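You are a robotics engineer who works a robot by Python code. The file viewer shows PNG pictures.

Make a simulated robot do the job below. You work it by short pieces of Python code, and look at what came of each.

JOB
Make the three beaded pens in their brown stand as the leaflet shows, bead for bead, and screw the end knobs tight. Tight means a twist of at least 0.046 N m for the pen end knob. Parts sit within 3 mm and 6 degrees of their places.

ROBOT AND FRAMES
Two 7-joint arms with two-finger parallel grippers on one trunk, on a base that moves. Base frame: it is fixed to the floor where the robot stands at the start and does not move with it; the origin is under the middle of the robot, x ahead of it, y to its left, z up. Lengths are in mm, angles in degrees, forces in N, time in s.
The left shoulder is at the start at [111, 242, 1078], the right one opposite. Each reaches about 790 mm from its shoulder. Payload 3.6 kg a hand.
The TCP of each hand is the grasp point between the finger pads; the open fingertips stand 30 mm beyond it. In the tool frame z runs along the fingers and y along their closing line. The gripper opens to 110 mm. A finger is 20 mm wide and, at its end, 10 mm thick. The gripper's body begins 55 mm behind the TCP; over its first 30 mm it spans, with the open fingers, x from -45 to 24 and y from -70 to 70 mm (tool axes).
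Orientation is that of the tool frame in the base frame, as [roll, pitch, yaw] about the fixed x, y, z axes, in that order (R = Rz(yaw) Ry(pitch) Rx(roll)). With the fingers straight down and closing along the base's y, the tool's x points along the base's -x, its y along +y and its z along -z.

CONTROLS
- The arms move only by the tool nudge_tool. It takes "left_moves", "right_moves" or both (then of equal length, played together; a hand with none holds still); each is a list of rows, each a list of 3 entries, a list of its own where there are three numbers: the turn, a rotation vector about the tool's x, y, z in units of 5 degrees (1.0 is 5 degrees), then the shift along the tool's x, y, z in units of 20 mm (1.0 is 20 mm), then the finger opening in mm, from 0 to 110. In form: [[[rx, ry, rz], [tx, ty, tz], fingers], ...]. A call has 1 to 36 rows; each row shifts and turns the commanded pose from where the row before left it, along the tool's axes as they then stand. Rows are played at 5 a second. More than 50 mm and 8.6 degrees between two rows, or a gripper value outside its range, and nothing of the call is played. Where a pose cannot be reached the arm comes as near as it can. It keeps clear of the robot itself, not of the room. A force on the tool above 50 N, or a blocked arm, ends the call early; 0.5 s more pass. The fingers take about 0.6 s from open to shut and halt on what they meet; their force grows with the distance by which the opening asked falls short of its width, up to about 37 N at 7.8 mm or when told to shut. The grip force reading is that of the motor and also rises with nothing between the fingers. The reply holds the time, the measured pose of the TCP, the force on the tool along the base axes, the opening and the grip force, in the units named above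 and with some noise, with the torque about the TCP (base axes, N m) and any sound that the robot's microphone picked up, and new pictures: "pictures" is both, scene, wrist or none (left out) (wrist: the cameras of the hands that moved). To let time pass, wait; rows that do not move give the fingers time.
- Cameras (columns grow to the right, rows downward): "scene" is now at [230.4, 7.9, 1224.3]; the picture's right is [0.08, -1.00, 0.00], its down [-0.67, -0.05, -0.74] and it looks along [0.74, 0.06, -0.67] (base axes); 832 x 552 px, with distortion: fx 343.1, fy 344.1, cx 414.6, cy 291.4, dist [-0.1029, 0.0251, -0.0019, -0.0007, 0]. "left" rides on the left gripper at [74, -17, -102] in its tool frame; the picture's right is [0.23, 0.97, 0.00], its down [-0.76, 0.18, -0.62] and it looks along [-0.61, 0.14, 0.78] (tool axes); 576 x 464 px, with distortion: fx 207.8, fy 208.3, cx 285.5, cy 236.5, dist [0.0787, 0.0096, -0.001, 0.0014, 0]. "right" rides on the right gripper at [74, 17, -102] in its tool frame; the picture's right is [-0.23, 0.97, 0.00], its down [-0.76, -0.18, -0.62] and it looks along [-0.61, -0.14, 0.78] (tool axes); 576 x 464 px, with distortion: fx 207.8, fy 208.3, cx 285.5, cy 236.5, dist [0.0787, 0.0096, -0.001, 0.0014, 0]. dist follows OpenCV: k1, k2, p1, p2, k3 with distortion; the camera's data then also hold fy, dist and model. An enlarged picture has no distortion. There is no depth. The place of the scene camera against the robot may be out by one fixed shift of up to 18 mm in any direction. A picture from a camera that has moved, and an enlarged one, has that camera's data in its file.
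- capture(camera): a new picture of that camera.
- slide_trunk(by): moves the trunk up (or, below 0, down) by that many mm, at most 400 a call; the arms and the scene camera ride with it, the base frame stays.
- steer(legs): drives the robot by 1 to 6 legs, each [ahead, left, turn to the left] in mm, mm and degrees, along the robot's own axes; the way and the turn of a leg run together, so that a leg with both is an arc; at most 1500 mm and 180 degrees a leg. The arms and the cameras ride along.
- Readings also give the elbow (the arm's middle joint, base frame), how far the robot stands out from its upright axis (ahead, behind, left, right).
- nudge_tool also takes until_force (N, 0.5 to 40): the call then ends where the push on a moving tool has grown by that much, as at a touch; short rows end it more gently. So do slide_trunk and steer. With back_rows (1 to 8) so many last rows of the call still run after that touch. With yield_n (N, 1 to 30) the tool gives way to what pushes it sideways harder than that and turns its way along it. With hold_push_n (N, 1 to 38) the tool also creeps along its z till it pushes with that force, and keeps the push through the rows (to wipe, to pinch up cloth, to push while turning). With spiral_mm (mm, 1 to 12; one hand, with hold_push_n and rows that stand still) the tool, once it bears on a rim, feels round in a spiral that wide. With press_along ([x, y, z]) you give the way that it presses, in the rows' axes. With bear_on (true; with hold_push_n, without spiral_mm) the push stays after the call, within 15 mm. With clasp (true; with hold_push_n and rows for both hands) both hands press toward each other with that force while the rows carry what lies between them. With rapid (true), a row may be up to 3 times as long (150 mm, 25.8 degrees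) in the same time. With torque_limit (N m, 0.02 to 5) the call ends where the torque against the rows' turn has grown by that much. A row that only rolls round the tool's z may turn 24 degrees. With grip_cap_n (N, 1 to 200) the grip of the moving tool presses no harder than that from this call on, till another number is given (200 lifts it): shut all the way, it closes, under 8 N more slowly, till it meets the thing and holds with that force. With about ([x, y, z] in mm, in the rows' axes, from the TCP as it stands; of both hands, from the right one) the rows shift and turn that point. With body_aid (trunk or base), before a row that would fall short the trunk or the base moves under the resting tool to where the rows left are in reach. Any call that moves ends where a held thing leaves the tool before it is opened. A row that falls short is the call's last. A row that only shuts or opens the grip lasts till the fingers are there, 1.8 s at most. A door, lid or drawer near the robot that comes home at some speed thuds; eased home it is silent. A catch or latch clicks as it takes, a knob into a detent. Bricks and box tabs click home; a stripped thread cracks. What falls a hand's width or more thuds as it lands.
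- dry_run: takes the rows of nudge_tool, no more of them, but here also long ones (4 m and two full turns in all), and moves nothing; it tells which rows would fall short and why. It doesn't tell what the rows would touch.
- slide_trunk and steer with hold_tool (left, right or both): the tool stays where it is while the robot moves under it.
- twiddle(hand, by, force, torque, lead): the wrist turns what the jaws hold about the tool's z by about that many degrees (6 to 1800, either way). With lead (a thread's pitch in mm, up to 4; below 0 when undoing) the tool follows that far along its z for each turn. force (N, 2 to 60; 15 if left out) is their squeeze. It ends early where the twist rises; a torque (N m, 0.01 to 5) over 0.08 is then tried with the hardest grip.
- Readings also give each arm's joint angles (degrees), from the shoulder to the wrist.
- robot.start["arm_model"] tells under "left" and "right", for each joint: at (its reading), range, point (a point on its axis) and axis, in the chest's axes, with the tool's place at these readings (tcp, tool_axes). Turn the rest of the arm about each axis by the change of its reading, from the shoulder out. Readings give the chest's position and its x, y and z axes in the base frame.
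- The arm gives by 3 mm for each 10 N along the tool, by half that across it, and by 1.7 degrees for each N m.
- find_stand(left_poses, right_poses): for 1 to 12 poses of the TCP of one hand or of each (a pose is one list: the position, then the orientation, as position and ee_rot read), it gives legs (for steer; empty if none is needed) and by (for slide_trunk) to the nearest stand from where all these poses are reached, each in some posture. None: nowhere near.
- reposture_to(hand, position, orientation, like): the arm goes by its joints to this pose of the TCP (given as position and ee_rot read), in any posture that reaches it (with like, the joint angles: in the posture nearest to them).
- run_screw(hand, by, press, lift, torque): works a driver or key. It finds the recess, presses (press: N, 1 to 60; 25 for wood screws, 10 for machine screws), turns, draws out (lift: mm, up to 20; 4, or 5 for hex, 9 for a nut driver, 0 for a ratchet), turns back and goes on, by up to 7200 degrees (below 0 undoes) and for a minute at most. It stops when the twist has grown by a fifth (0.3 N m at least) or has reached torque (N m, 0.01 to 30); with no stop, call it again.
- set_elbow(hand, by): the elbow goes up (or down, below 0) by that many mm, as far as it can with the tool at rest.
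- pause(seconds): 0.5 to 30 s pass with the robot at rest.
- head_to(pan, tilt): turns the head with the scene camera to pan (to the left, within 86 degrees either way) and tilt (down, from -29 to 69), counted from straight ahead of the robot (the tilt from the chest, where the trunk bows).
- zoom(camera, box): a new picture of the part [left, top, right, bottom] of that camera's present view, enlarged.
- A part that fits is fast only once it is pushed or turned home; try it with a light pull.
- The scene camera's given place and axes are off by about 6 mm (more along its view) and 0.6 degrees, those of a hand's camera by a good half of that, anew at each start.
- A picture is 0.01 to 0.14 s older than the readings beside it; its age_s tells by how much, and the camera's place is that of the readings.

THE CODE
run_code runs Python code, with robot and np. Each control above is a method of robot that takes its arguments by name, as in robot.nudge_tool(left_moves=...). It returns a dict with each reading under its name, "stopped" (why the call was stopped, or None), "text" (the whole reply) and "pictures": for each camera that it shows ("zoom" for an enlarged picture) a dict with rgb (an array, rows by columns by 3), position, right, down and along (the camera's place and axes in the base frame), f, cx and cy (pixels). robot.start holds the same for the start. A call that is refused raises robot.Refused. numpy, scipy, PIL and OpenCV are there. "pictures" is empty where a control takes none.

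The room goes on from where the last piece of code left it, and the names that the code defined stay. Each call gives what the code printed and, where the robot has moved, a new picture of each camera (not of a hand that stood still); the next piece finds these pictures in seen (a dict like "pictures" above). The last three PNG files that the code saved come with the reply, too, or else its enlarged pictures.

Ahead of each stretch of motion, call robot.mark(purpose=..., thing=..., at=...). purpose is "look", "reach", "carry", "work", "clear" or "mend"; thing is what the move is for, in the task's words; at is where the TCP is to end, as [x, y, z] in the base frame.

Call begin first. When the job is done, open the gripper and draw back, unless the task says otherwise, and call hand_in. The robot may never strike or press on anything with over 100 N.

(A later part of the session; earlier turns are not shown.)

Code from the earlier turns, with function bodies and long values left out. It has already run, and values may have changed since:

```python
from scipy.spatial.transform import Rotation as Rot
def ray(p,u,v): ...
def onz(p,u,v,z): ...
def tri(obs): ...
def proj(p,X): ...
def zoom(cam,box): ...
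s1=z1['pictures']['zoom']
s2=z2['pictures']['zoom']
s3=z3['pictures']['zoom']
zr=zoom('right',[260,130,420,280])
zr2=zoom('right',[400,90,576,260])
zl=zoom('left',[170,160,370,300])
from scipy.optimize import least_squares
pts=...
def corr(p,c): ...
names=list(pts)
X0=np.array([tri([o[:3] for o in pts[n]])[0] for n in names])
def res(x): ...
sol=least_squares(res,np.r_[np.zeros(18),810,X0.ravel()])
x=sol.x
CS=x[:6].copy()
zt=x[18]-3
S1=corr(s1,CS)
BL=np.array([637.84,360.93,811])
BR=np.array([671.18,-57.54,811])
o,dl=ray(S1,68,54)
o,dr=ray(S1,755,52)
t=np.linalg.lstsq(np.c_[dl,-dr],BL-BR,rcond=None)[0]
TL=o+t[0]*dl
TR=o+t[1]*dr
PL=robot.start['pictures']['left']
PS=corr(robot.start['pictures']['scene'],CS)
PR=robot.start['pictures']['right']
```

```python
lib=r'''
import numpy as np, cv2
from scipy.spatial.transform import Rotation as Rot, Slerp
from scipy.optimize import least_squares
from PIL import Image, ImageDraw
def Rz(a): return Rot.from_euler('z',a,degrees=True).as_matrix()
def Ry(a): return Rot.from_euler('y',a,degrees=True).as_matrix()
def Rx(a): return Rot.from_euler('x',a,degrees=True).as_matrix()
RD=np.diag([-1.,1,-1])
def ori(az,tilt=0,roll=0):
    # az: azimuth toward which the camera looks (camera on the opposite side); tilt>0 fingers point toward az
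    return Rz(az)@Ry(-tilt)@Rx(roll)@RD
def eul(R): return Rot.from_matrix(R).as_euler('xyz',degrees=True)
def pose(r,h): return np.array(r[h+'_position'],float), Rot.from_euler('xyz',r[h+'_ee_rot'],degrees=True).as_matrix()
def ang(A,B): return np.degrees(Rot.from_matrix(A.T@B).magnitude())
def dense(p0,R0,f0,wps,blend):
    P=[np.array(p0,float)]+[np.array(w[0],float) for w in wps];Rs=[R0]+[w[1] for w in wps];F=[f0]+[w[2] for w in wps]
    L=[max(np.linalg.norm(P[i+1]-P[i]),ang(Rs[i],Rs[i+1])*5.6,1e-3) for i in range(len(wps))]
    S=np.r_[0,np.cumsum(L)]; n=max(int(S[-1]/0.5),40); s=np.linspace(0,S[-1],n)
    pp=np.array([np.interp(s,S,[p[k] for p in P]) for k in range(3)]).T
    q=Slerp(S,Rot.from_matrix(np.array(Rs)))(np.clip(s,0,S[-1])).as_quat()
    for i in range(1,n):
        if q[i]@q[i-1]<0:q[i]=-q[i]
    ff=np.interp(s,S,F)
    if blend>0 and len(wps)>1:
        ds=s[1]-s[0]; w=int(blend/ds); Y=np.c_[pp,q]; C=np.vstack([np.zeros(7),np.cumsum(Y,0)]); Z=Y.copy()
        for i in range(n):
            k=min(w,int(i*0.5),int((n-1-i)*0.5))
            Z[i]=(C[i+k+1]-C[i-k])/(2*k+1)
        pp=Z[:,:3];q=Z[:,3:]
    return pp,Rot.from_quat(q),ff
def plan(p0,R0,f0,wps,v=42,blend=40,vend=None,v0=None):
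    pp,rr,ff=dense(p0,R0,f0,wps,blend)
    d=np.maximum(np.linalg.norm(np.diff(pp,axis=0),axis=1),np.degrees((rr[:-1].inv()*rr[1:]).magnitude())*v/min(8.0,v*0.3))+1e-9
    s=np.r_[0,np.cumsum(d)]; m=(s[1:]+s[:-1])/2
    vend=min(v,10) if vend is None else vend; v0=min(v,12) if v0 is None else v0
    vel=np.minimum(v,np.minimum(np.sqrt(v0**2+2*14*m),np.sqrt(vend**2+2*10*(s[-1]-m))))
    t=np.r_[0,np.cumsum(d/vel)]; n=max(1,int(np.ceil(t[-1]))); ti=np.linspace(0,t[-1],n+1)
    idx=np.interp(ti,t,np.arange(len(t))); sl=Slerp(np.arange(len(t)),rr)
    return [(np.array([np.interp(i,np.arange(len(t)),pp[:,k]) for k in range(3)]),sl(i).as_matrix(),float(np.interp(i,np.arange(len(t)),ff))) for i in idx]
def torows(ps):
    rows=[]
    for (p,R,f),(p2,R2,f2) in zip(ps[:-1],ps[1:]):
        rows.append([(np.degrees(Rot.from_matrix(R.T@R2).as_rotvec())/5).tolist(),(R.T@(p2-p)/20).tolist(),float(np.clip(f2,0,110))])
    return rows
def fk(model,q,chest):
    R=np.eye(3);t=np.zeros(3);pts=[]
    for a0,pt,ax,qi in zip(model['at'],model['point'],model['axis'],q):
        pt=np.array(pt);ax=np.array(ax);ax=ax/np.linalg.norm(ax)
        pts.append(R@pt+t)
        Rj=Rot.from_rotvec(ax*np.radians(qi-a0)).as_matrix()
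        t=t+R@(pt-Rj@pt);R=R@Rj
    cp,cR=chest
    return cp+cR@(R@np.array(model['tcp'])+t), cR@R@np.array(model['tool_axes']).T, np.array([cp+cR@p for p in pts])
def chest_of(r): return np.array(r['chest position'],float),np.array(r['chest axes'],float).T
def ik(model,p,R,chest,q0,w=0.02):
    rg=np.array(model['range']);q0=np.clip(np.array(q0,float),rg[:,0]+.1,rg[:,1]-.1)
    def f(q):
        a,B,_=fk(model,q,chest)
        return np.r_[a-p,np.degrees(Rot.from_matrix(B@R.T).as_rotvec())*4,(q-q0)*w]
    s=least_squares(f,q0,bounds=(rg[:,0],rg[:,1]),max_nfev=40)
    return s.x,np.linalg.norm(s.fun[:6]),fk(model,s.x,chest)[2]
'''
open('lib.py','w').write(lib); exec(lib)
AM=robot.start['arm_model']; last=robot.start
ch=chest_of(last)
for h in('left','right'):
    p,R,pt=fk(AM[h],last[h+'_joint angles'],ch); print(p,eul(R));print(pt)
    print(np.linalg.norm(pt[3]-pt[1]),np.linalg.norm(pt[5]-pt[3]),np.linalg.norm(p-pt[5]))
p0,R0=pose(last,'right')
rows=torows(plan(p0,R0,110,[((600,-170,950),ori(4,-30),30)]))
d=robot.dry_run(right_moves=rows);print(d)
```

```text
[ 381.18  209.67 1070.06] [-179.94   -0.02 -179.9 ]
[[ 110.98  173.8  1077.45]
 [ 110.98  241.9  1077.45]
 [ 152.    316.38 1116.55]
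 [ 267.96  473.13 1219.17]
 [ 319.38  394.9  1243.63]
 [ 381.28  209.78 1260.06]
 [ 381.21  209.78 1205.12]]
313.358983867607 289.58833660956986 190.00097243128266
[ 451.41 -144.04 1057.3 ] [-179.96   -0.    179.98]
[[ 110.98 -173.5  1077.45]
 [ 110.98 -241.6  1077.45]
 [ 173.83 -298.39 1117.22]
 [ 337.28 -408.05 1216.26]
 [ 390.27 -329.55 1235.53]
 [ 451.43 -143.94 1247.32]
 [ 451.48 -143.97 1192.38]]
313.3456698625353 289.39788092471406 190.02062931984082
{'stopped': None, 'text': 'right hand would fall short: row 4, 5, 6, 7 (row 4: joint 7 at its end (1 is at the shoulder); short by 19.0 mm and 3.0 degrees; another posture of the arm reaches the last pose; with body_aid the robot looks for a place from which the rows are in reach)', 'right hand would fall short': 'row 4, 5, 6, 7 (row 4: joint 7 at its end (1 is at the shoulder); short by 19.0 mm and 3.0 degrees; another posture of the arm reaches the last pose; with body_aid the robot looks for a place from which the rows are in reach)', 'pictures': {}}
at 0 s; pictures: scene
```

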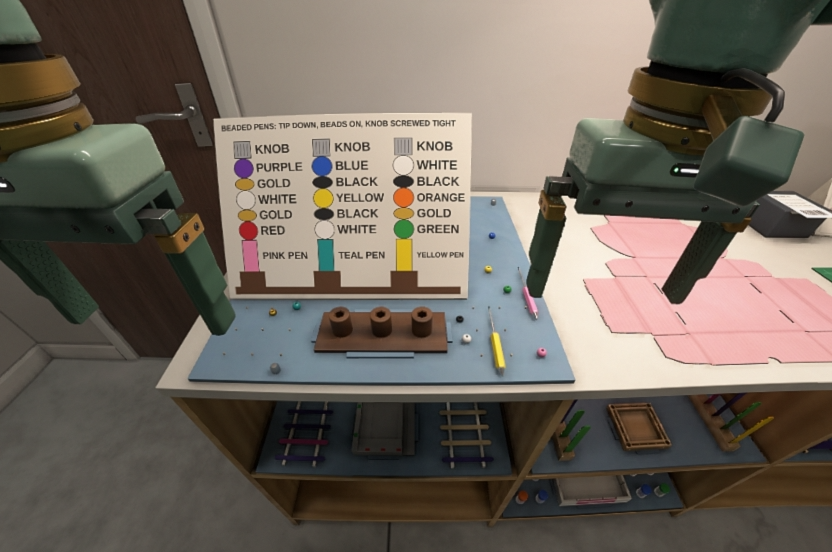

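```python
lib2=r'''
def rv(ax,a): return Rot.from_rotvec(np.array(ax)*a).as_matrix()
def pk1(w,u,v):
    u=u-w*(w@u);v=v-w*(w@v);return np.arctan2(w@np.cross(u,v),u@v)
def pk2(w1,w2,u,v):
    c=w1@w2;a=(c*(w2@u)-w1@v)/(c*c-1);b=(c*(w1@v)-w2@u)/(c*c-1);x=np.cross(w1,w2)
    g=(u@u-a*a-b*b-2*a*b*c)/(x@x)
    if g<0:return []
    out=[]
    for s in(1,-1):
        z=a*w1+b*w2+s*np.sqrt(g)*x
        out.append((pk1(w1,z,v),pk1(w2,u,z)))
    return out
def dec3(w1,w2,w3,R):
    out=[]
    for a,b in pk2(w1,w2,w3,R@w3):
        M=(rv(w1,a)@rv(w2,b)).T@R; u=np.cross(w3,w2)
        out.append(np.degrees([a,b,pk1(w3,u,M@u)]))
    return out
def wrap(a): return (np.array(a)+180)%360-180
def aik(model,p,R,chest,sw):
    # sw: swivel, 0 = elbow down, +90 = elbow outward, 180 = up
    cp,cR=chest;p=cR.T@(np.array(p)-cp);R=cR.T@R
    pt=np.array(model['point']);ax=np.array(model['axis']);ax=ax/np.linalg.norm(ax,axis=1)[:,None];at=np.array(model['at']);rg=np.array(model['range'])
    S,E0,W0=pt[1],pt[3],pt[5];W=p-190*R[:,2];d=np.linalg.norm(W-S);l1=np.linalg.norm(E0-S);l2=np.linalg.norm(W0-E0)
    if d>l1+l2-1 or d<150:return []
    n=(W-S)/d;a=(l1*l1-l2*l2+d*d)/(2*d);hh=np.sqrt(l1*l1-a*a)
    dn=cR.T@np.array([0,0,-1.]);u=dn-n*(n@dn);u/=np.linalg.norm(u);v=np.cross(n,u)*(1 if S[1]>0 else -1)
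    E=S+a*n+hh*(u*np.cos(np.radians(sw))+v*np.sin(np.radians(sw)))
    def fr(x,y):
        x=x/np.linalg.norm(x);z=np.cross(x,y);z/=np.linalg.norm(z);return np.c_[x,np.cross(z,x),z]
    Rs=fr(E-S,W-E)@fr(E0-S,W0-E0).T
    q4=pk1(ax[3],W0-E0,Rs.T@(W-E));R4=Rs@rv(ax[3],q4)
    Rw=R4.T@R@np.array(model['tool_axes'])
    out=[]
    for A in dec3(ax[0],ax[1],ax[2],Rs):
        for B in dec3(ax[4],ax[5],ax[6],Rw):
            q=wrap(at+np.r_[A,np.degrees(q4),B]);m=np.min(np.minimum(q-rg[:,0],rg[:,1]-q))
            out.append((q,m,cp+cR@E,cp+cR@W))
    return out
def chest_at(x,y,hd,fw=92,z=1082,pitch=14.85):
    return np.array([x,y,0])+Rz(hd)@np.array([fw,0,z]),Rz(hd)@Ry(pitch)
def show(h,p,R,ch,sws=(30,60,90,120),mm=-20):
    for sw in sws:
        for q,m,E,W in aik(AM[h],p,R,ch,sw):
            if m>mm: print('  sw',sw,np.round(q),'m',round(m),'E',np.round(E),'W',np.round(W))
'''
open('lib2.py','w').write(lib2); exec(lib2)
print('now'); show('right',*pose(last,'right'),ch,sws=(100,110,120,130))
show('left',*pose(last,'left'),ch,sws=(110,120,130))
c1=chest_at(150,-60,10)
for n,p,R in [('look',(830,-190,1000),ori(4,0)),('pink',(707,-165,836),ori(4,-30)),('pink45',(707,-165,836),ori(4,-45)),('ins0',(580,125,920),ori(94,50)),('ins0_34',(566,130,920),ori(34,50)),('yel',(600,-96,836),ori(4,-40)),('ins2',(590,0,920),ori(94,50)),('bead',(695,-130,840),ori(4,0)),('bead45',(695,-130,840),ori(45,0)),('bead90',(695,-130,840),ori(90,0)),('thread',(590,18,1000),ori(45,0))]:
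    print(n);show('right',p,R,c1)
```

```text
52. -174. -133.   81.] m -10 E [ 613. -302. 1073.] W [ 841. -156.  970.]
  sw 120 [ 107.   19. -122.   52.  -92.  133.  164.] m 8 E [ 613. -302. 1073.] W [ 841. -156.  970.]
  sw 120 [ -73.  161.   58.   52. -174. -133.   81.] m -14 E [ 613. -302. 1073.] W [ 841. -156.  970.]
  sw 120 [-73. 161.  58.  52. -92. 133. 164.] m -14 E [ 613. -302. 1073.] W [ 841. -156.  970.]
ins0
  sw 30 [  57.    3.  -45.  111.   87. -102.   20.] m 26 E [ 523. -235.  860.] W [ 590.  -20. 1042.]
  sw 30 [  57.    3.  -45.  111. -156.  102.  136.] m 8 E [ 523. -235.  860.] W [ 590.  -20. 1042.]
  sw 60 [ 77.  16. -66. 111.  89. -73.  21.] m 33 E [ 584. -292.  944.] W [ 590.  -20. 1042.]
  sw 60 [  77.   16.  -66.  111. -132.   73.  160.] m 12 E [ 584. -292.  944.] W [ 590.  -20. 1042.]
  sw 90 [101.  21. -93. 111.  89. -44.  22.] m 33 E [ 612. -308. 1058.] W [ 590.  -20. 1042.]
  sw 90 [ 101.   21.  -93.  111. -114.   44.  179.] m -7 E [ 612. -308. 1058.] W [ 590.  -20. 1042.]
  sw 90 [-79. 159.  87. 111.  89. -44.  22.] m -13 E [ 612. -308. 1058.] W [ 590.  -20. 1042.]
  sw 90 [ -79.  159.   87.  111. -114.   44.  179.] m -13 E [ 612. -308. 1058.] W [ 590.  -20. 1042.]
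  sw 120 [ 125.   14. -119.  111.   90.  -14.   22.] m 28 E [ 600. -279. 1172.] W [ 590.  -20. 1042.]
  sw 120 [ 125.   14. -119.  111.  -97.   14. -165.] m 7 E [ 600. -279. 1172.] W [ 590.  -20. 1042.]
  sw 120 [-55. 166.  61. 111.  90. -14.  22.] m -19 E [ 600. -279. 1172.] W [ 590.  -20. 1042.]
  sw 120 [ -55.  166.   61.  111.  -97.   14. -165.] m -19 E [ 600. -279. 1172.] W [ 590.  -20. 1042.]
ins0_34
  sw 30 [  54.  -10.  -63.  118.   47. -136.   95.] m 13 E [ 483. -164.  850.] W [ 445.   49. 1042.]
  sw 30 [ 54. -10. -63. 118. 125. 136. 172.] m 0 E [ 483. -164.  850.] W [ 445.   49. 1042.]
  sw 60 [  77.   -2.  -78.  118.   65. -131.  119.] m 21 E [ 568. -192.  938.] W [ 445.   49. 1042.]
  sw 60 [  77.   -2.  -78.  118.  150.  131. -156.] m 14 E [ 568. -192.  938.] W [ 445.   49. 1042.]
  sw 90 [ 102.   -0.  -95.  118.   72. -112.  132.] m 23 E [ 602. -194. 1058.] W [ 445.   49. 1042.]
  sw 90 [ 102.   -0.  -95.  118.  179.  112. -122.] m -15 E [ 602. -194. 1058.] W [ 445.   49. 1042.]
  sw 120 [ 126.   -6. -110.  118.   73.  -88.  141.] m 17 E [ 577. -170. 1178.] W [ 445.   49. 1042.]
  sw 120 [ 126.   -6. -110.  118. -159.   88.  -91.] m 5 E [ 577. -170. 1178.] W [ 445.   49. 1042.]
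yel
  sw 60 [  73.   23.  -61.   88.  175. -165.  150.] m -11 E [ 575. -332.  935.] W [722. -87. 982.]
  sw 60 [  73.   23.  -61.   88. -156.  165.  179.] m -7 E [ 575. -332.  935.] W [722. -87. 982.]
  sw 90 [  95.   28.  -93.   88.  160. -121.  109.] m 4 E [ 603. -347. 1026.] W [722. -87. 982.]
  sw 90 [  95.   28.  -93.   88. -103.  121. -155.] m 17 E [ 603. -347. 1026.] W [722. -87. 982.]
  sw 90 [ -85.  152.   87.   88.  160. -121.  109.] m -19 E [ 603. -347. 1026.] W [722. -87. 982.]
  sw 90 [ -85.  152.   87.   88. -103.  121. -155.] m -19 E [ 603. -347. 1026.] W [722. -87. 982.]
  sw 120 [ 116.   21. -125.   88.  169.  -97.   83.] m -5 E [ 609. -317. 1118.] W [722. -87. 982.]
  sw 120 [ 116.   21. -125.   88.  -70.   97. -156.] m 16 E [ 609. -317. 1118.] W [722. -87. 982.]
  sw 120 [-64. 159.  55.  88. 169. -97.  83.] m -12 E [ 609. -317. 1118.] W [722. -87. 982.]
  sw 120 [ -64.  159.   55.   88.  -70.   97. -156.] m -12 E [ 609. -317. 1118.] W [722. -87. 982.]
ins2
  sw 30 [  48.   18.  -30.  125.  104. -111.   19.] m 19 E [ 501. -327.  841.] W [ 600. -145. 1042.]
  sw 30 [  48.   18.  -30.  125. -148.  111.  126.] m 16 E [ 501. -327.  841.] W [ 600. -145. 1042.]
  sw 60 [ 68.  37. -55. 125. 100. -77.  12.] m 19 E [ 547. -408.  932.] W [ 600. -145. 1042.]
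  sw 60 [  68.   37.  -55.  125. -123.   77.  149.] m 19 E [ 547. -408.  932.] W [ 600. -145. 1042.]
  sw 90 [100.  45. -92. 125. 100. -44.   5.] m 19 E [ 573. -433. 1057.] W [ 600. -145. 1042.]
  sw 90 [ 100.   45.  -92.  125. -102.   44.  163.] m 9 E [ 573. -433. 1057.] W [ 600. -145. 1042.]
  sw 90 [-80. 135.  88. 125. 100. -44.   5.] m -14 E [ 573. -433. 1057.] W [ 600. -145. 1042.]
  sw 90 [ -80.  135.   88.  125. -102.   44.  163.] m -14 E [ 573. -433. 1057.] W [ 600. -145. 1042.]
  sw 120 [ 132.   36. -129.  125.  116.  -12.  -16.] m 18 E [ 572. -397. 1182.] W [ 600. -145. 1042.]
  sw 120 [ 132.   36. -129.  125.  -70.   12.  158.] m 14 E [ 572. -397. 1182.] W [ 600. -145. 1042.]
  sw 120 [-48. 144.  51. 125. 116. -12. -16.] m 3 E [ 572. -397. 1182.] W [ 600. -145. 1042.]
  sw 120 [-48. 144.  51. 125. -70.  12. 158.] m 3 E [ 572. -397. 1182.] W [ 600. -145. 1042.]
bead
  sw 60 [  73.   31.  -56.  102.  121. -141.  119.] m 23 E [ 568. -376.  945.] W [ 695. -130. 1030.]
  sw 60 [  73.   31.  -56.  102. -169.  141. -171.] m -5 E [ 568. -376.  945.] W [ 695. -130. 1030.]
  sw 90 [  99.   38.  -91.  102.  118. -104.  103.] m 42 E [ 589. -399. 1052.] W [ 695. -130. 1030.]
  sw 90 [  99.   38.  -91.  102. -128.  104. -142.] m 30 E [ 589. -399. 1052.] W [ 695. -130. 1030.]
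  sw 90 [ -81.  142.   89.  102.  118. -104.  103.] m -15 E [ 589. -399. 1052.] W [ 695. -130. 1030.]
  sw 90 [ -81.  142.   89.  102. -128.  104. -142.] m -15 E [ 589. -399. 1052.] W [ 695. -130. 1030.]
  sw 120 [ 125.   30. -126.  102.  124.  -73.   89.] m 21 E [ 590. -368. 1158.] W [ 695. -130. 1030.]
  sw 120 [ 125.   30. -126.  102.  -97.   73. -132.] m 21 E [ 590. -368. 1158.] W [ 695. -130. 1030.]
  sw 120 [-55. 150.  54. 102. 124. -73.  89.] m -3 E [ 590. -368. 1158.] W [ 695. -130. 1030.]
  sw 120 [ -55.  150.   54.  102.  -97.   73. -132.] m -3 E [ 590. -368. 1158.] W [ 695. -130. 1030.]
bead45
  sw 60 [  73.   31.  -56.  102.  121. -141.   78.] m 23 E [ 568. -376.  945.] W [ 695. -130. 1030.]
  sw 60 [  73.   31.  -56.  102. -169.  141.  148.] m -5 E [ 568. -376.  945.] W [ 695. -130. 1030.]
  sw 90 [  99.   38.  -91.  102.  118. -104.   62.] m 42 E [ 589. -399. 1052.] W [ 695. -130. 1030.]
  sw 90 [  99.   38.  -91.  102. -128.  104.  177.] m -5 E [ 589. -399. 1052.] W [ 695. -130. 1030.]
  sw 90 [ -81.  142.   89.  102.  118. -104.   62.] m -15 E [ 589. -399. 1052.] W [ 695. -130. 1030.]
  sw 90 [ -81.  142.   89.  102. -128.  104.  177.] m -15 E [ 589. -399. 1052.] W [ 695. -130. 1030.]
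  sw 120 [ 125.   30. -126.  102.  124.  -73.   48.] m 21 E [ 590. -368. 1158.] W [ 695. -130. 1030.]
  sw 120 [ 125.   30. -126.  102.  -97.   73. -173.] m -1 E [ 590. -368. 1158.] W [ 695. -130. 1030.]
  sw 120 [-55. 150.  54. 102. 124. -73.  48.] m -3 E [ 590. -368. 1158.] W [ 695. -130. 1030.]
  sw 120 [ -55.  150.   54.  102.  -97.   73. -173.] m -3 E [ 590. -368. 1158.] W [ 695. -130. 1030.]
bead90
  sw 60 [  73.   31.  -56.  102.  121. -141.   33.] m 23 E [ 568. -376.  945.] W [ 695. -130. 1030.]
  sw 60 [  73.   31.  -56.  102. -169.  141.  103.] m -5 E [ 568. -376.  945.] W [ 695. -130. 1030.]
  sw 90 [  99.   38.  -91.  102.  118. -104.   17.] m 42 E [ 589. -399. 1052.] W [ 695. -130. 1030.]
  sw 90 [  99.   38.  -91.  102. -128.  104.  132.] m 36 E [ 589. -399. 1052.] W [ 695. -130. 1030.]
  sw 90 [ -81.  142.   89.  102.  118. -104.   17.] m -15 E [ 589. -399. 1052.] W [ 695. -130. 1030.]
  sw 90 [ -81.  142.   89.  102. -128.  104.  132.] m -15 E [ 589. -399. 1052.] W [ 695. -130. 1030.]
  sw 120 [ 125.   30. -126.  102.  124.  -73.    3.] m 21 E [ 590. -368. 1158.] W [ 695. -130. 1030.]
  sw 120 [ 125.   30. -126.  102.  -97.   73.  142.] m 21 E [ 590. -368. 1158.] W [ 695. -130. 1030.]
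  sw 120 [-55. 150.  54. 102. 124. -73.   3.] m -3 E [ 590. -368. 1158.] W [ 695. -130. 1030.]
  sw 120 [-55. 150.  54. 102. -97.  73. 142.] m -3 E [ 590. -368. 1158.] W [ 695. -130. 1030.]
thread
  sw 90 [ 115.   13.  -81.  100.  145. -123.   97.] m 19 E [ 608. -266. 1138.] W [ 590.   18. 1190.]
  sw 90 [ 115.   13.  -81.  100. -121.  123. -168.] m 4 E [ 608. -266. 1138.] W [ 590.   18. 1190.]
  sw 120 [ 138.   11. -106.  100.  148.  -92.   73.] m 16 E [ 568. -266. 1240.] W [ 590.   18. 1190.]
  sw 120 [ 138.   11. -106.  100.  -86.   92. -162.] m 10 E [ 568. -266. 1240.] W [ 590.   18. 1190.]
at 0 s; pictures: none, as the robot has not moved
```

```python
def best(h,p,R,ch,sws=(80,95,110),sg=-1):
    b=(-99,None,None,None)
    for sw in sws:
        for q,m,E,W in aik(AM[h],p,R,ch,sw):
            if np.sign(q[5])==sg:
                m=min(m,q[3]-15)
                if m>b[0]: b=(m,sw,q,E)
    return b
P1=[('look',(897,-167,1059),ori(65,40)),('pinkpre',(745,-163,900),ori(4,-32)),('pink',(707,-165,836),ori(4,-32)),('ins0',(582,117,898),ori(94,58)),('ins0u',(582,117,960),ori(94,58)),('yel',(596,-96,836),ori(4,-32)),('yelpre',(630,-96,900),ori(4,-32)),('ins2',(590,-6,898),ori(94,58)),('bead',(695,-130,840),ori(45,0)),('thread',(590,18,1000),ori(45,0))]
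out=[]
for bx in(100,140):
  for by in(-120,-60,0,60):
    for hd in(0,10,20,30):
        c=chest_at(bx,by,hd); ms=[best('right',p,R,c)[0] for n,p,R in P1]
        out.append((min(ms),bx,by,hd,np.round(ms)))
for o in sorted(out,key=lambda o:-o[0])[:10]: print(o)
```

```text
(np.float64(-2.210068608099391), 140, 60, 30, array([15., -2., 10.,  3.,  0., 18.,  4.,  5., 22.,  9.]))
(np.float64(-3.001800783428507), 140, 0, 30, array([21., -3., 10.,  6.,  4., 17.,  4.,  3., 22., 15.]))
(np.float64(-3.153875580979445), 140, -120, 30, array([32., -3., 10., 21., 19., 18.,  5.,  8., 29., 18.]))
(np.float64(-3.6579681297811817), 140, -60, 30, array([27., -4., 10., 13., 11., 18.,  4.,  4., 24., 18.]))
(np.float64(-4.866826733300229), 140, 60, 20, array([17., -5.,  8., 10.,  8., 15.,  2., 10., 29., 17.]))
(np.float64(-5.099669148401972), 100, 60, 30, array([13., -5.,  8., 11.,  8., 15.,  2., 13., 32., 16.]))
(np.float64(-5.329902553208399), 140, -120, 20, array([33., -5.,  8., 32., 30., 16.,  3., 17., 39., 20.]))
(np.float64(-5.338163181228424), 140, -60, 20, array([28., -5.,  8., 23., 21., 15.,  3., 12., 33., 18.]))
(np.float64(-5.776446745963028), 140, 0, 20, array([23., -6.,  8., 15., 13., 15.,  2.,  9., 30., 18.]))
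(np.float64(-6.044742939375851), 100, -120, 30, array([29., -6.,  7., 28., 26., 14.,  2., 16., 38., 19.]))
at 0 s; pictures: none, as the robot has not moved
```

```python
a=zoom('left',[230,0,350,70])
print(onz(PL,290,8,30),onz(PL,290,0,30),onz(PL,150,0,100),onz(PR,400,0,100),onz(PR,560,0,100),onz(PR,285,0,100))
c=chest_at(130,-90,20)
for n,p,R in P1+[('pinkup',(707,-165,880),ori(4,-32)),('yelup',(596,-96,880),ori(4,-32))]:
    print(n);show('right',p,R,c,sws=(70,90,110),mm=-3)
```

```text
[ 845. -278. 1205.]
  sw 70 [ 108.   48.  -68.   62. -107.   92.  122.] m 50 E [ 605. -400. 1101.] W [ 845. -278. 1205.]
  sw 90 [123.  49. -97.  62. 141. -80. -11.] m 23 E [ 594. -408. 1144.] W [ 845. -278. 1205.]
  sw 90 [123.  49. -97.  62. -84.  80. 123.] m 47 E [ 594. -408. 1144.] W [ 845. -278. 1205.]
  sw 90 [-57. 131.  83.  62. 141. -80. -11.] m 9 E [ 594. -408. 1144.] W [ 845. -278. 1205.]
  sw 90 [-57. 131.  83.  62. -84.  80. 123.] m 9 E [ 594. -408. 1144.] W [ 845. -278. 1205.]
  sw 110 [ 136.   45. -124.   62.  158.  -69.  -22.] m 6 E [ 584. -401. 1187.] W [ 845. -278. 1205.]
  sw 110 [ 136.   45. -124.   62.  -60.   69.  120.] m 23 E [ 584. -401. 1187.] W [ 845. -278. 1205.]
  sw 110 [-44. 135.  56.  62. 158. -69. -22.] m 6 E [ 584. -401. 1187.] W [ 845. -278. 1205.]
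  sw 110 [-44. 135.  56.  62. -60.  69. 120.] m 12 E [ 584. -401. 1187.] W [ 845. -278. 1205.]
pinkpre
  sw 90 [ 103.   37.  -90.   63. -127.  146.  167.] m 5 E [ 624. -342. 1069.] W [ 845. -156. 1061.]
  sw 110 [ 115.   35. -114.   63.  -99.  129.  174.] m -2 E [ 623. -334. 1113.] W [ 845. -156. 1061.]
  sw 110 [-65. 145.  66.  63. -99. 129. 174.] m -2 E [ 623. -334. 1113.] W [ 845. -156. 1061.]
pink
  sw 70 [  80.   39.  -63.   75.  162. -157.  122.] m 2 E [ 603. -362.  981.] W [ 807. -158.  997.]
  sw 70 [  80.   39.  -63.   75. -154.  157.  165.] m 7 E [ 603. -362.  981.] W [ 807. -158.  997.]
  sw 90 [  95.   42.  -89.   75.  156. -131.   98.] m 8 E [ 614. -370. 1035.] W [ 807. -158.  997.]
  sw 110 [ 110.   39. -115.   75.  161. -113.   82.] m 3 E [ 620. -358. 1089.] W [ 807. -158.  997.]
  sw 110 [ 110.   39. -115.   75.  -94.  113. -172.] m 0 E [ 620. -358. 1089.] W [ 807. -158.  997.]
ins0
  sw 70 [ 77.  33. -73. 115.  79. -50.  17.] m 29 E [ 601. -330.  955.] W [593. -44. 999.]
  sw 70 [  77.   33.  -73.  115. -128.   50.  171.] m 1 E [ 601. -330.  955.] W [593. -44. 999.]
  sw 90 [ 96.  34. -95. 115.  73. -31.  25.] m 29 E [ 623. -329. 1034.] W [593. -44. 999.]
  sw 90 [  96.   34.  -95.  115. -123.   31. -171.] m 1 E [ 623. -329. 1034.] W [593. -44. 999.]
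  sw 110 [ 115.   30. -117.  115.   50.  -14.   50.] m 29 E [ 627. -307. 1113.] W [593. -44. 999.]
  sw 110 [ 115.   30. -117.  115. -137.   14. -137.] m 27 E [ 627. -307. 1113.] W [593. -44. 999.]
ins0u
  sw 70 [ 84.  32. -69. 117.  86. -57.  23.] m 27 E [ 613. -323.  986.] W [ 593.  -44. 1061.]
  sw 70 [  84.   32.  -69.  117. -124.   57.  173.] m -1 E [ 613. -323.  986.] W [ 593.  -44. 1061.]
  sw 90 [103.  35. -91. 117.  84. -37.  25.] m 27 E [ 626. -331. 1068.] W [ 593.  -44. 1061.]
  sw 90 [ 103.   35.  -91.  117. -115.   37. -174.] m -2 E [ 626. -331. 1068.] W [ 593.  -44. 1061.]
  sw 110 [ 122.   31. -113.  117.   76.  -17.   33.] m 27 E [ 619. -318. 1150.] W [ 593.  -44. 1061.]
  sw 110 [ 122.   31. -113.  117. -112.   17. -156.] m 16 E [ 619. -318. 1150.] W [ 593.  -44. 1061.]
  sw 110 [-58. 149.  67. 117.  76. -17.  33.] m -2 E [ 619. -318. 1150.] W [ 593.  -44. 1061.]
  sw 110 [ -58.  149.   67.  117. -112.   17. -156.] m -2 E [ 619. -318. 1150.] W [ 593.  -44. 1061.]
yel
  sw 70 [  77.   38.  -66.  100.  152. -137.  130.] m 12 E [ 598. -359.  964.] W [696. -89. 997.]
  sw 70 [  77.   38.  -66.  100. -131.  137. -153.] m 19 E [ 598. -359.  964.] W [696. -89. 997.]
  sw 90 [  95.   41.  -92.  100.  149. -113.  111.] m 15 E [ 615. -364. 1034.] W [696. -89. 997.]
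  sw 90 [  95.   41.  -92.  100. -104.  113. -143.] m 29 E [ 615. -364. 1034.] W [696. -89. 997.]
  sw 110 [ 114.   37. -117.  100.  153.  -94.   95.] m 11 E [ 621. -347. 1105.] W [696. -89. 997.]
  sw 110 [ 114.   37. -117.  100.  -83.   94. -142.] m 30 E [ 621. -347. 1105.] W [696. -89. 997.]
  sw 110 [-66. 143.  63. 100. 153. -94.  95.] m 0 E [ 621. -347. 1105.] W [696. -89. 997.]
  sw 110 [ -66.  143.   63.  100.  -83.   94. -142.] m 0 E [ 621. -347. 1105.] W [696. -89. 997.]
yelpre
  sw 70 [  86.   37.  -65.   93. -134.  150. -164.] m 8 E [ 613. -347. 1001.] W [ 730.  -89. 1061.]
  sw 90 [ 103.   40.  -90.   93.  162. -124.  115.] m 2 E [ 620. -356. 1069.] W [ 730.  -89. 1061.]
  sw 90 [ 103.   40.  -90.   93. -104.  124. -151.] m 21 E [ 620. -356. 1069.] W [ 730.  -89. 1061.]
  sw 110 [ 120.   36. -115.   93.  165. -106.   96.] m -1 E [ 617. -345. 1136.] W [ 730.  -89. 1061.]
  sw 110 [ 120.   36. -115.   93.  -82.  106. -150.] m 22 E [ 617. -345. 1136.] W [ 730.  -89. 1061.]
  sw 110 [ -60.  143.   65.   93.  165. -106.   96.] m -1 E [ 617. -345. 1136.] W [ 730.  -89. 1061.]
  sw 110 [ -60.  143.   65.   93.  -82.  106. -150.] m 4 E [ 617. -345. 1136.] W [ 730.  -89. 1061.]
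ins2
  sw 70 [ 61.  53. -56. 128.  94. -53.   1.] m 16 E [ 548. -447.  947.] W [ 601. -167.  999.]
  sw 70 [  61.   53.  -56.  128. -114.   53.  153.] m 16 E [ 548. -447.  947.] W [ 601. -167.  999.]
  sw 90 [ 91.  59. -91. 128.  92. -31.  -1.] m 16 E [ 574. -453. 1032.] W [ 601. -167.  999.]
  sw 90 [  91.   59.  -91.  128. -104.   31.  164.] m 8 E [ 574. -453. 1032.] W [ 601. -167.  999.]
  sw 110 [ 121.   53. -125.  128.   89.  -10.   -1.] m 16 E [ 588. -431. 1117.] W [ 601. -167.  999.]
  sw 110 [ 121.   53. -125.  128.  -96.   10.  174.] m -2 E [ 588. -431. 1117.] W [ 601. -167.  999.]
  sw 110 [-59. 127.  55. 128.  89. -10.  -1.] m 7 E [ 588. -431. 1117.] W [ 601. -167.  999.]
  sw 110 [-59. 127.  55. 128. -96.  10. 174.] m -2 E [ 588. -431. 1117.] W [ 601. -167.  999.]
bead
  sw 70 [  77.   45.  -61.  106.  119. -128.   75.] m 36 E [ 590. -394.  977.] W [ 695. -130. 1030.]
  sw 70 [  77.   45.  -61.  106. -153.  128.  163.] m 9 E [ 590. -394.  977.] W [ 695. -130. 1030.]
  sw 90 [  98.   49.  -90.  106.  117. -104.   65.] m 38 E [ 603. -404. 1052.] W [ 695. -130. 1030.]
  sw 110 [ 120.   45. -119.  106.  120.  -83.   56.] m 28 E [ 606. -388. 1127.] W [ 695. -130. 1030.]
  sw 110 [ 120.   45. -119.  106. -108.   83. -172.] m 0 E [ 606. -388. 1127.] W [ 695. -130. 1030.]
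  sw 110 [-60. 135.  61. 106. 120. -83.  56.] m 6 E [ 606. -388. 1127.] W [ 695. -130. 1030.]
  sw 110 [ -60.  135.   61.  106. -108.   83. -172.] m 0 E [ 606. -388. 1127.] W [ 695. -130. 1030.]
thread
  sw 70 [ 100.   18.  -64.  103.  157. -154.  125.] m 7 E [ 628. -241. 1067.] W [ 590.   18. 1190.]
  sw 70 [ 100.   18.  -64.  103. -154.  154.  174.] m -2 E [ 628. -241. 1067.] W [ 590.   18. 1190.]
  sw 90 [ 116.   22.  -82.  103.  145. -123.  100.] m 19 E [ 624. -265. 1138.] W [ 590.   18. 1190.]
  sw 90 [ 116.   22.  -82.  103. -120.  123. -165.] m 7 E [ 624. -265. 1138.] W [ 590.   18. 1190.]
  sw 110 [ 132.   22. -102.  103.  146. -101.   84.] m 18 E [ 601. -271. 1209.] W [ 590.   18. 1190.]
  sw 110 [ 132.   22. -102.  103.  -97.  101. -159.] m 13 E [ 601. -271. 1209.] W [ 590.   18. 1190.]
pinkup
  sw 90 [ 100.   43.  -89.   77.  164. -137.  105.] m 0 E [ 615. -373. 1058.] W [ 807. -158. 1041.]
  sw 110 [ 116.   40. -116.   77.  166. -118.   87.] m -2 E [ 616. -363. 1114.] W [ 807. -158. 1041.]
  sw 110 [ 116.   40. -116.   77.  -93.  118. -173.] m -1 E [ 616. -363. 1114.] W [ 807. -158. 1041.]
  sw 110 [ -64.  140.   64.   77.  166. -118.   87.] m -2 E [ 616. -363. 1114.] W [ 807. -158. 1041.]
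  sw 110 [ -64.  140.   64.   77.  -93.  118. -173.] m -1 E [ 616. -363. 1114.] W [ 807. -158. 1041.]
yelup
  sw 70 [  81.   38.  -65.  101.  162. -142.  138.] m 2 E [ 606. -358.  985.] W [ 696.  -89. 1041.]
  sw 70 [  81.   38.  -65.  101. -129.  142. -153.] m 19 E [ 606. -358.  985.] W [ 696.  -89. 1041.]
  sw 90 [ 100.   41.  -91.  101.  156. -117.  115.] m 8 E [ 617. -367. 1058.] W [ 696.  -89. 1041.]
  sw 90 [ 100.   41.  -91.  101. -102.  117. -143.] m 29 E [ 617. -367. 1058.] W [ 696.  -89. 1041.]
  sw 110 [ 119.   38. -116.  101.  159.  -98.   98.] m 5 E [ 617. -353. 1130.] W [ 696.  -89. 1041.]
  sw 110 [ 119.   38. -116.  101.  -80.   98. -142.] m 30 E [ 617. -353. 1130.] W [ 696.  -89. 1041.]
  sw 110 [-61. 142.  64. 101. 159. -98.  98.] m 5 E [ 617. -353. 1130.] W [ 696.  -89. 1041.]
  sw 110 [ -61.  142.   64.  101.  -80.   98. -142.] m 5 E [ 617. -353. 1130.] W [ 696.  -89. 1041.]
at 0 s; pictures: 020_zoom.png
```

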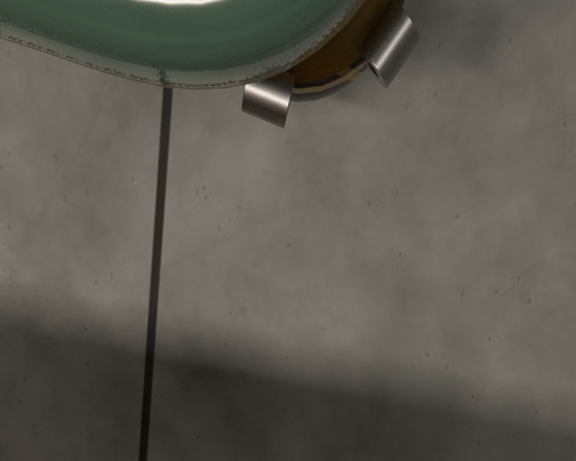

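```python
print([onz(a,u,v,z) for u,v,z in[(283,125,80),(386,85,80),(190,87,170),(0,40,170)]])
c=chest_at(130,-90,20)
ql=[s for s in aik(AM['right'],(897,-167,1059),ori(65,40),c,80) if s[1]>0]
for s in ql: print(np.round(s[0]),s[1])
q0=np.array(last['right_joint angles']); qt=[s[0] for s in ql if s[0][5]<0 and s[0][0]>0][0]
for t in np.linspace(0,1,11):
    p,R,pt=fk(AM['right'],q0+(qt-q0)*t,c); print(round(t,1),np.round(p),np.round(R[:,2],2),np.round(pt[5]))
```

```text
[array([189.99, 174.73,  80.  ]), array([152.68, 242.68,  80.  ]), array([196.28, 111.52, 170.  ]), array([203.48, -13.68, 170.  ])]
[115.  49. -83.  62. 134. -86.  -7.] 29.55343414073559
[115.  49. -83.  62. -95.  86. 124.] 48.46156397715919
[-65. 131.  97.  62. 134. -86.  -7.] 1.240652741023382
[-65. 131.  97.  62. -95.  86. 124.] 1.240652741023382
0.0 [ 603.  -71. 1057.] [ 0. -0. -1.] [ 603.  -71. 1247.]
0.1 [ 583.  -20. 1079.] [-0.26  0.31 -0.91] [ 631.  -80. 1252.]
0.2 [ 580.   29. 1132.] [-0.42  0.63 -0.65] [ 659.  -92. 1256.]
0.3 [ 612.   60. 1204.] [-0.4   0.88 -0.28] [ 687. -106. 1257.]
0.4 [ 683.   63. 1272.] [-0.16  0.98  0.08] [ 714. -123. 1256.]
0.5 [ 779.   35. 1307.] [0.2  0.94 0.29] [ 741. -143. 1252.]
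0.6 [ 873.  -16. 1294.] [0.56 0.79 0.25] [ 766. -166. 1247.]
0.7 [ 938.  -73. 1240.] [0.78 0.62 0.  ] [ 789. -191. 1239.]
0.8 [ 960. -119. 1166.] [ 0.79  0.52 -0.33] [ 811. -218. 1229.]
0.9 [ 941. -149. 1099.] [ 0.59  0.52 -0.62] [ 829. -247. 1218.]
1.0 [ 897. -167. 1059.] [ 0.27  0.58 -0.77] [ 845. -278. 1204.]
at 0 s; pictures: none, as the robot has not moved
```

```python
def brief(r,hs=('right',)):
    s='t=%.1f stop=%s'%(r.get('clock',-1),r['stopped'])
    for h in hs:
        if h+'_position' in r:
            s+='\n %s p=%s rot=%s F=%s T=%s gap=%s gf=%s\n   q=%s E=%s'%(h,r[h+'_position'],r[h+'_ee_rot'],r[h+'_force'],r[h+'_wrist_torque'],r[h+'_finger_gap'],r[h+'_grip_force'],r[h+'_joint angles'],r[h+'_elbow'])
    print(s)
def arc(r,x,y,hd):
    x0,y0,h0=r['robot x, y, heading'];th=hd-h0;t=np.radians(th)
    k=np.sinc(t/2/np.pi)
    v=Rz(-(h0+th/2))@np.array([x-x0,y-y0,0])/k
    return [float(v[0]),float(v[1]),float(th)]
robot.mark(purpose='reach',thing='pink pen',at=[603,-71,1057])
last=robot.steer(legs=[arc(last,130,-90,20)])
print(last['text'])
SA=last['pictures']['scene']
```

```text
clock: 2.2
left_position: [416.1, 233.8, 1071.4]
left_ee_rot: [-179.9, 0.1, -159.8]
left_force: [-0.8, 0.8, -0.4]
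left_wrist_torque: [-0.02, -0.01, 0.0]
left_finger_gap: 110.2
left_grip_force: 0.1
left_joint angles: [148.5, 52.9, -101.1, 125.4, 163.9, -116.5, 110.5]
left_elbow: [221.6, 440.5, 1222.4]
right_position: [603.7, -74.8, 1057.3]
right_ee_rot: [180.0, 0.0, -160.1]
right_force: [0.0, 0.0, 0.0]
right_wrist_torque: [0.0, 0.03, 0.02]
right_finger_gap: 110.0
right_grip_force: 0.0
right_joint angles: [137.1, 37.4, -97.1, 109.8, -99.6, 114.5, -146.2]
right_elbow: [590.5, -361.9, 1219.3]
trunk travel left (down, up): [-196.0, 567.0]
robot x, y, heading: [129.6, -91.8, 20.0]
stands out: [510.0, 301.0, 540.0, 472.0]
chest position: [215.5, -61.4, 1083.1]
chest axes: [[0.9087, 0.3299, -0.2558], [-0.3413, 0.94, 0.0], [0.2404, 0.0873, 0.9667]]
head pan, tilt: [4.4, 42.0]
at 2 s; pictures: scene, right, left
```

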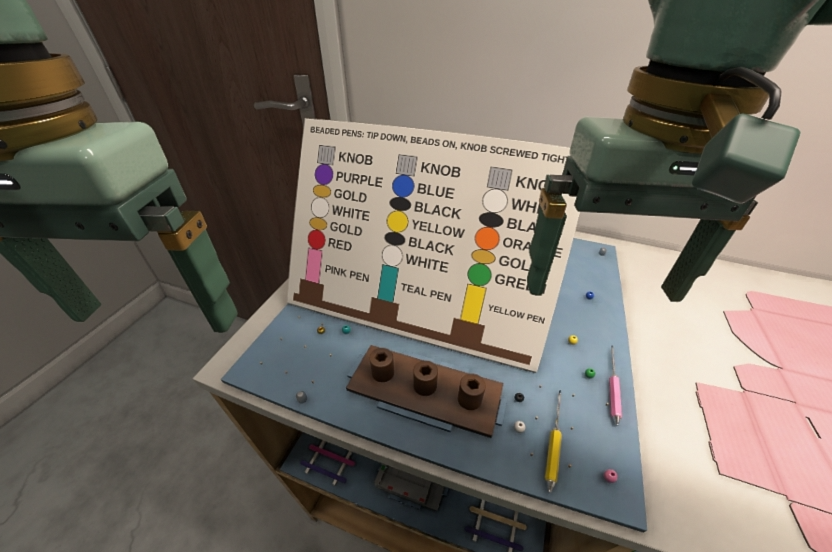

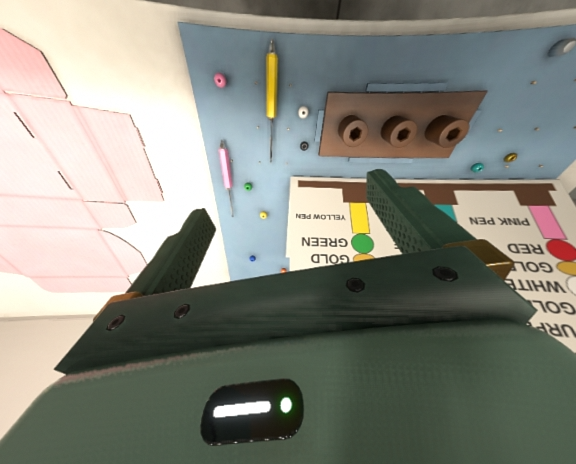

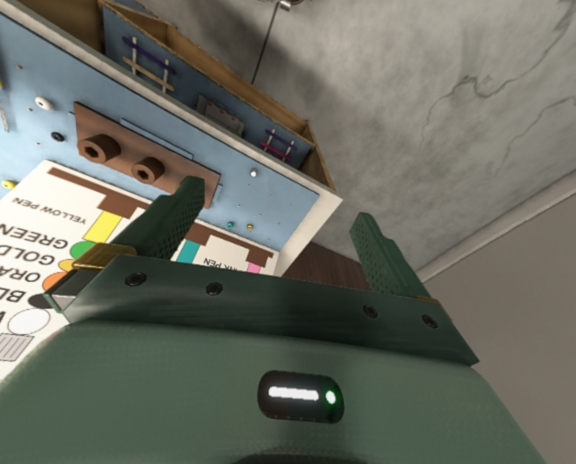

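```python
B_r1=zoom('right',[195,30,335,225])
B_r2=zoom('right',[310,70,530,190])
B_s1=zoom('scene',[500,320,660,500])
print(B_r1['rgb'].shape,B_r2['rgb'].shape,B_s1['rgb'].shape)
```

```text
(461, 576, 3) (461, 576, 3) (550, 832, 3)
at 2 s; pictures: 023_zoom.png, 024_zoom.png, 025_zoom.png
```

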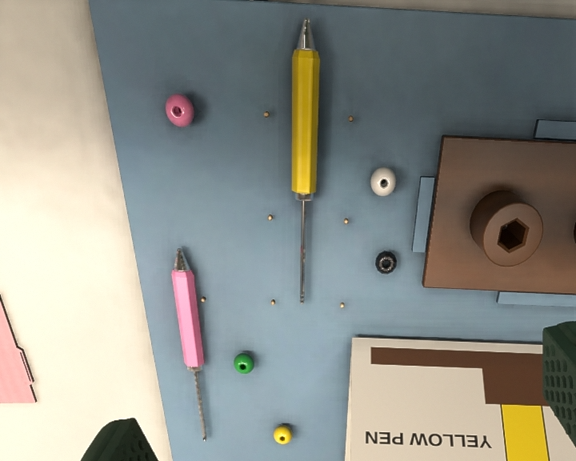

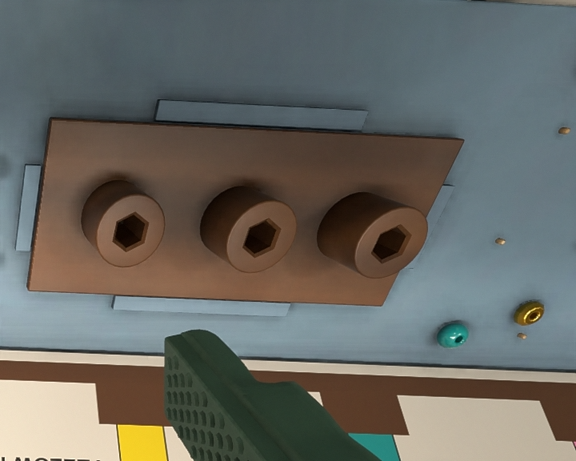

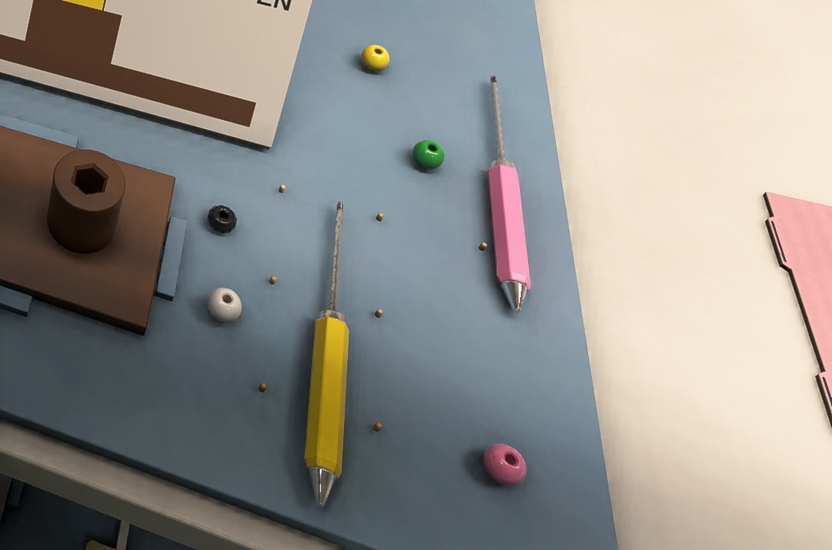

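```python
B_s2=zoom('scene',[290,310,510,440])
B_l1=zoom('left',[20,80,190,200])
B_s3=zoom('scene',[490,170,770,320])
```

```text
at 2 s; pictures: 026_zoom.png, 027_zoom.png, 028_zoom.png
```

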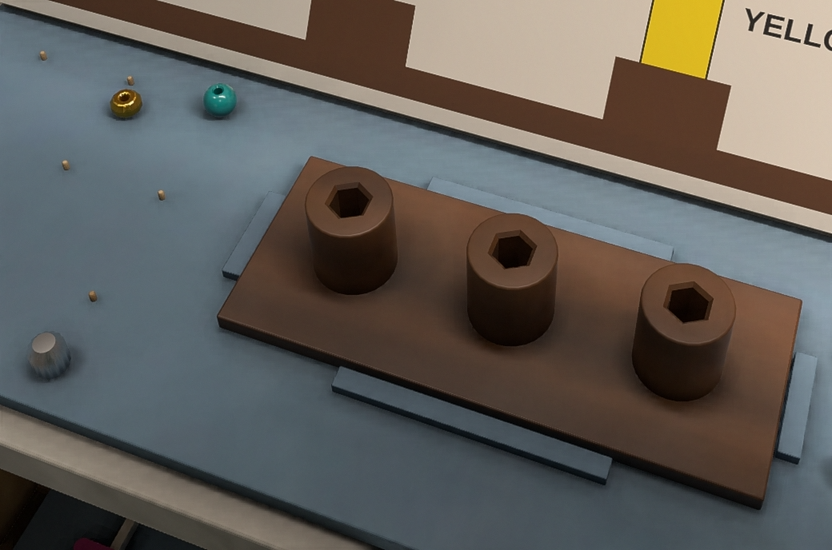

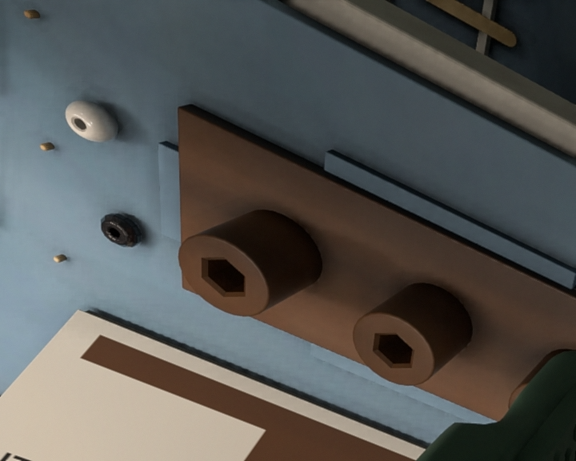

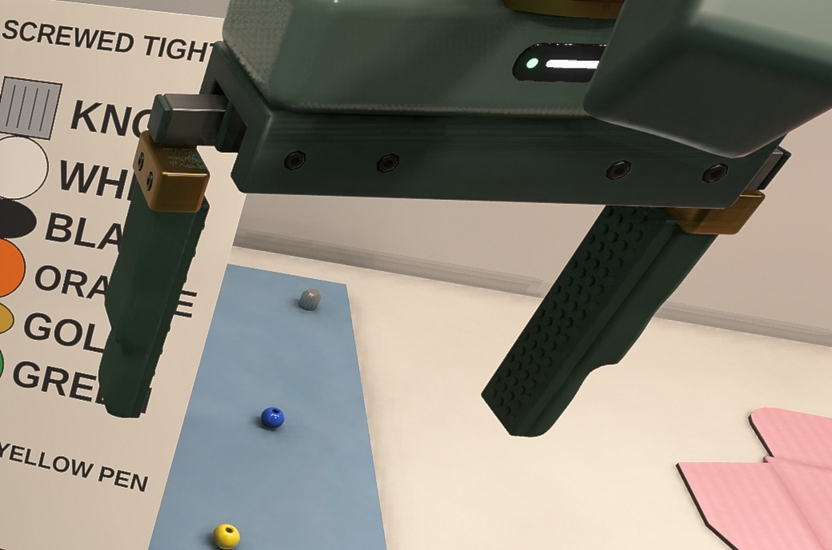

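```python
B_f1=zoom('right',[150,190,240,270]); B_f2=zoom('right',[350,155,440,235])
robot.mark(purpose='look',thing='beads and teal pen behind the leaflet',at=[890,-175,1055])
try:
    last=robot.reposture_to(hand='right',position=[890,-175,1055],orientation=eul(ori(62,38)).tolist(),like=[115,49,-83,62,134,-86,-5])
    brief(last)
except robot.Refused as e: print('refused',e)
```

```text
t=7.8 stop=None
 right p=[889.4, -174.7, 1054.9] rot=[-179.8, 38.1, -118.0] F=[0.0, 0.1, 0.1] T=[-0.05, -0.01, -0.01] gap=110.0 gf=0.1
   q=[114.8, 50.7, -82.0, 66.9, 130.6, -85.9, -0.6] E=[593.8, -417.7, 1119.0]
at 8 s; pictures: scene, right, 029_zoom.png, 030_zoom.png
```

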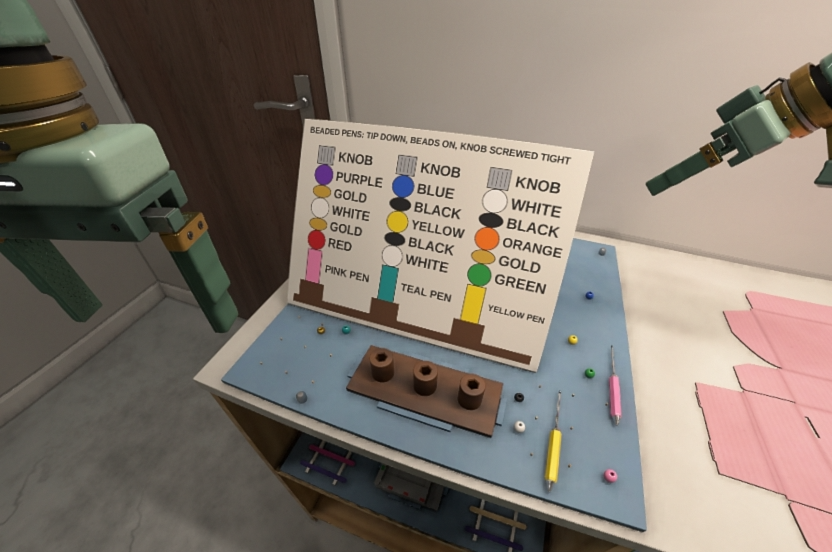

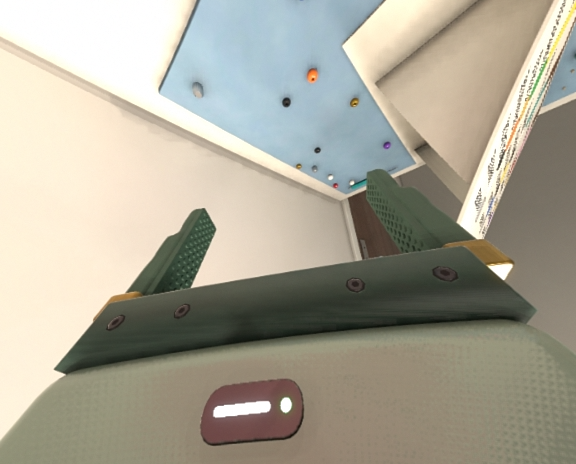

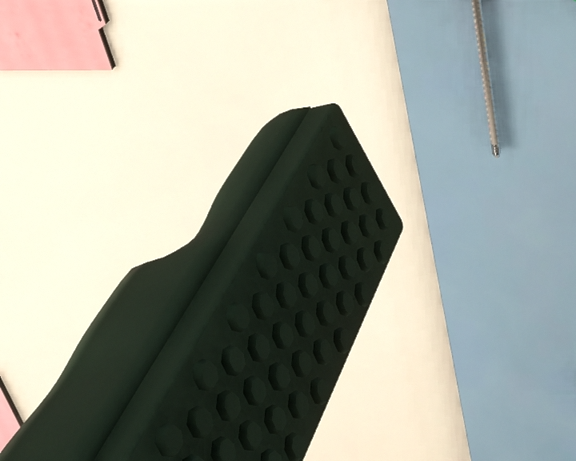

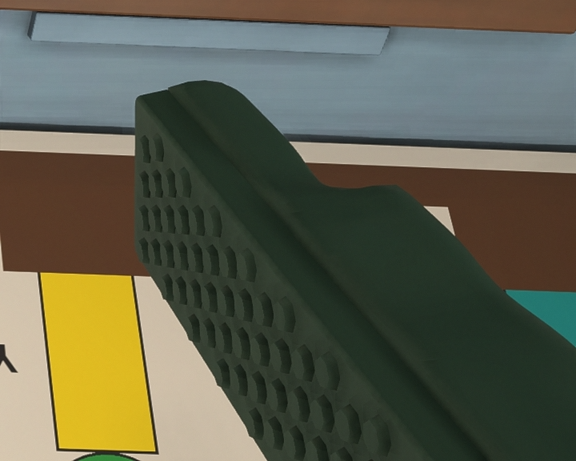

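```python
C0=seen['right']
C_1=zoom('right',[280,130,400,210])
C_2=zoom('right',[150,0,430,180])
C_3=zoom('right',[320,0,576,240])
```

```text
at 8 s; pictures: 033_zoom.png, 034_zoom.png, 035_zoom.png
```

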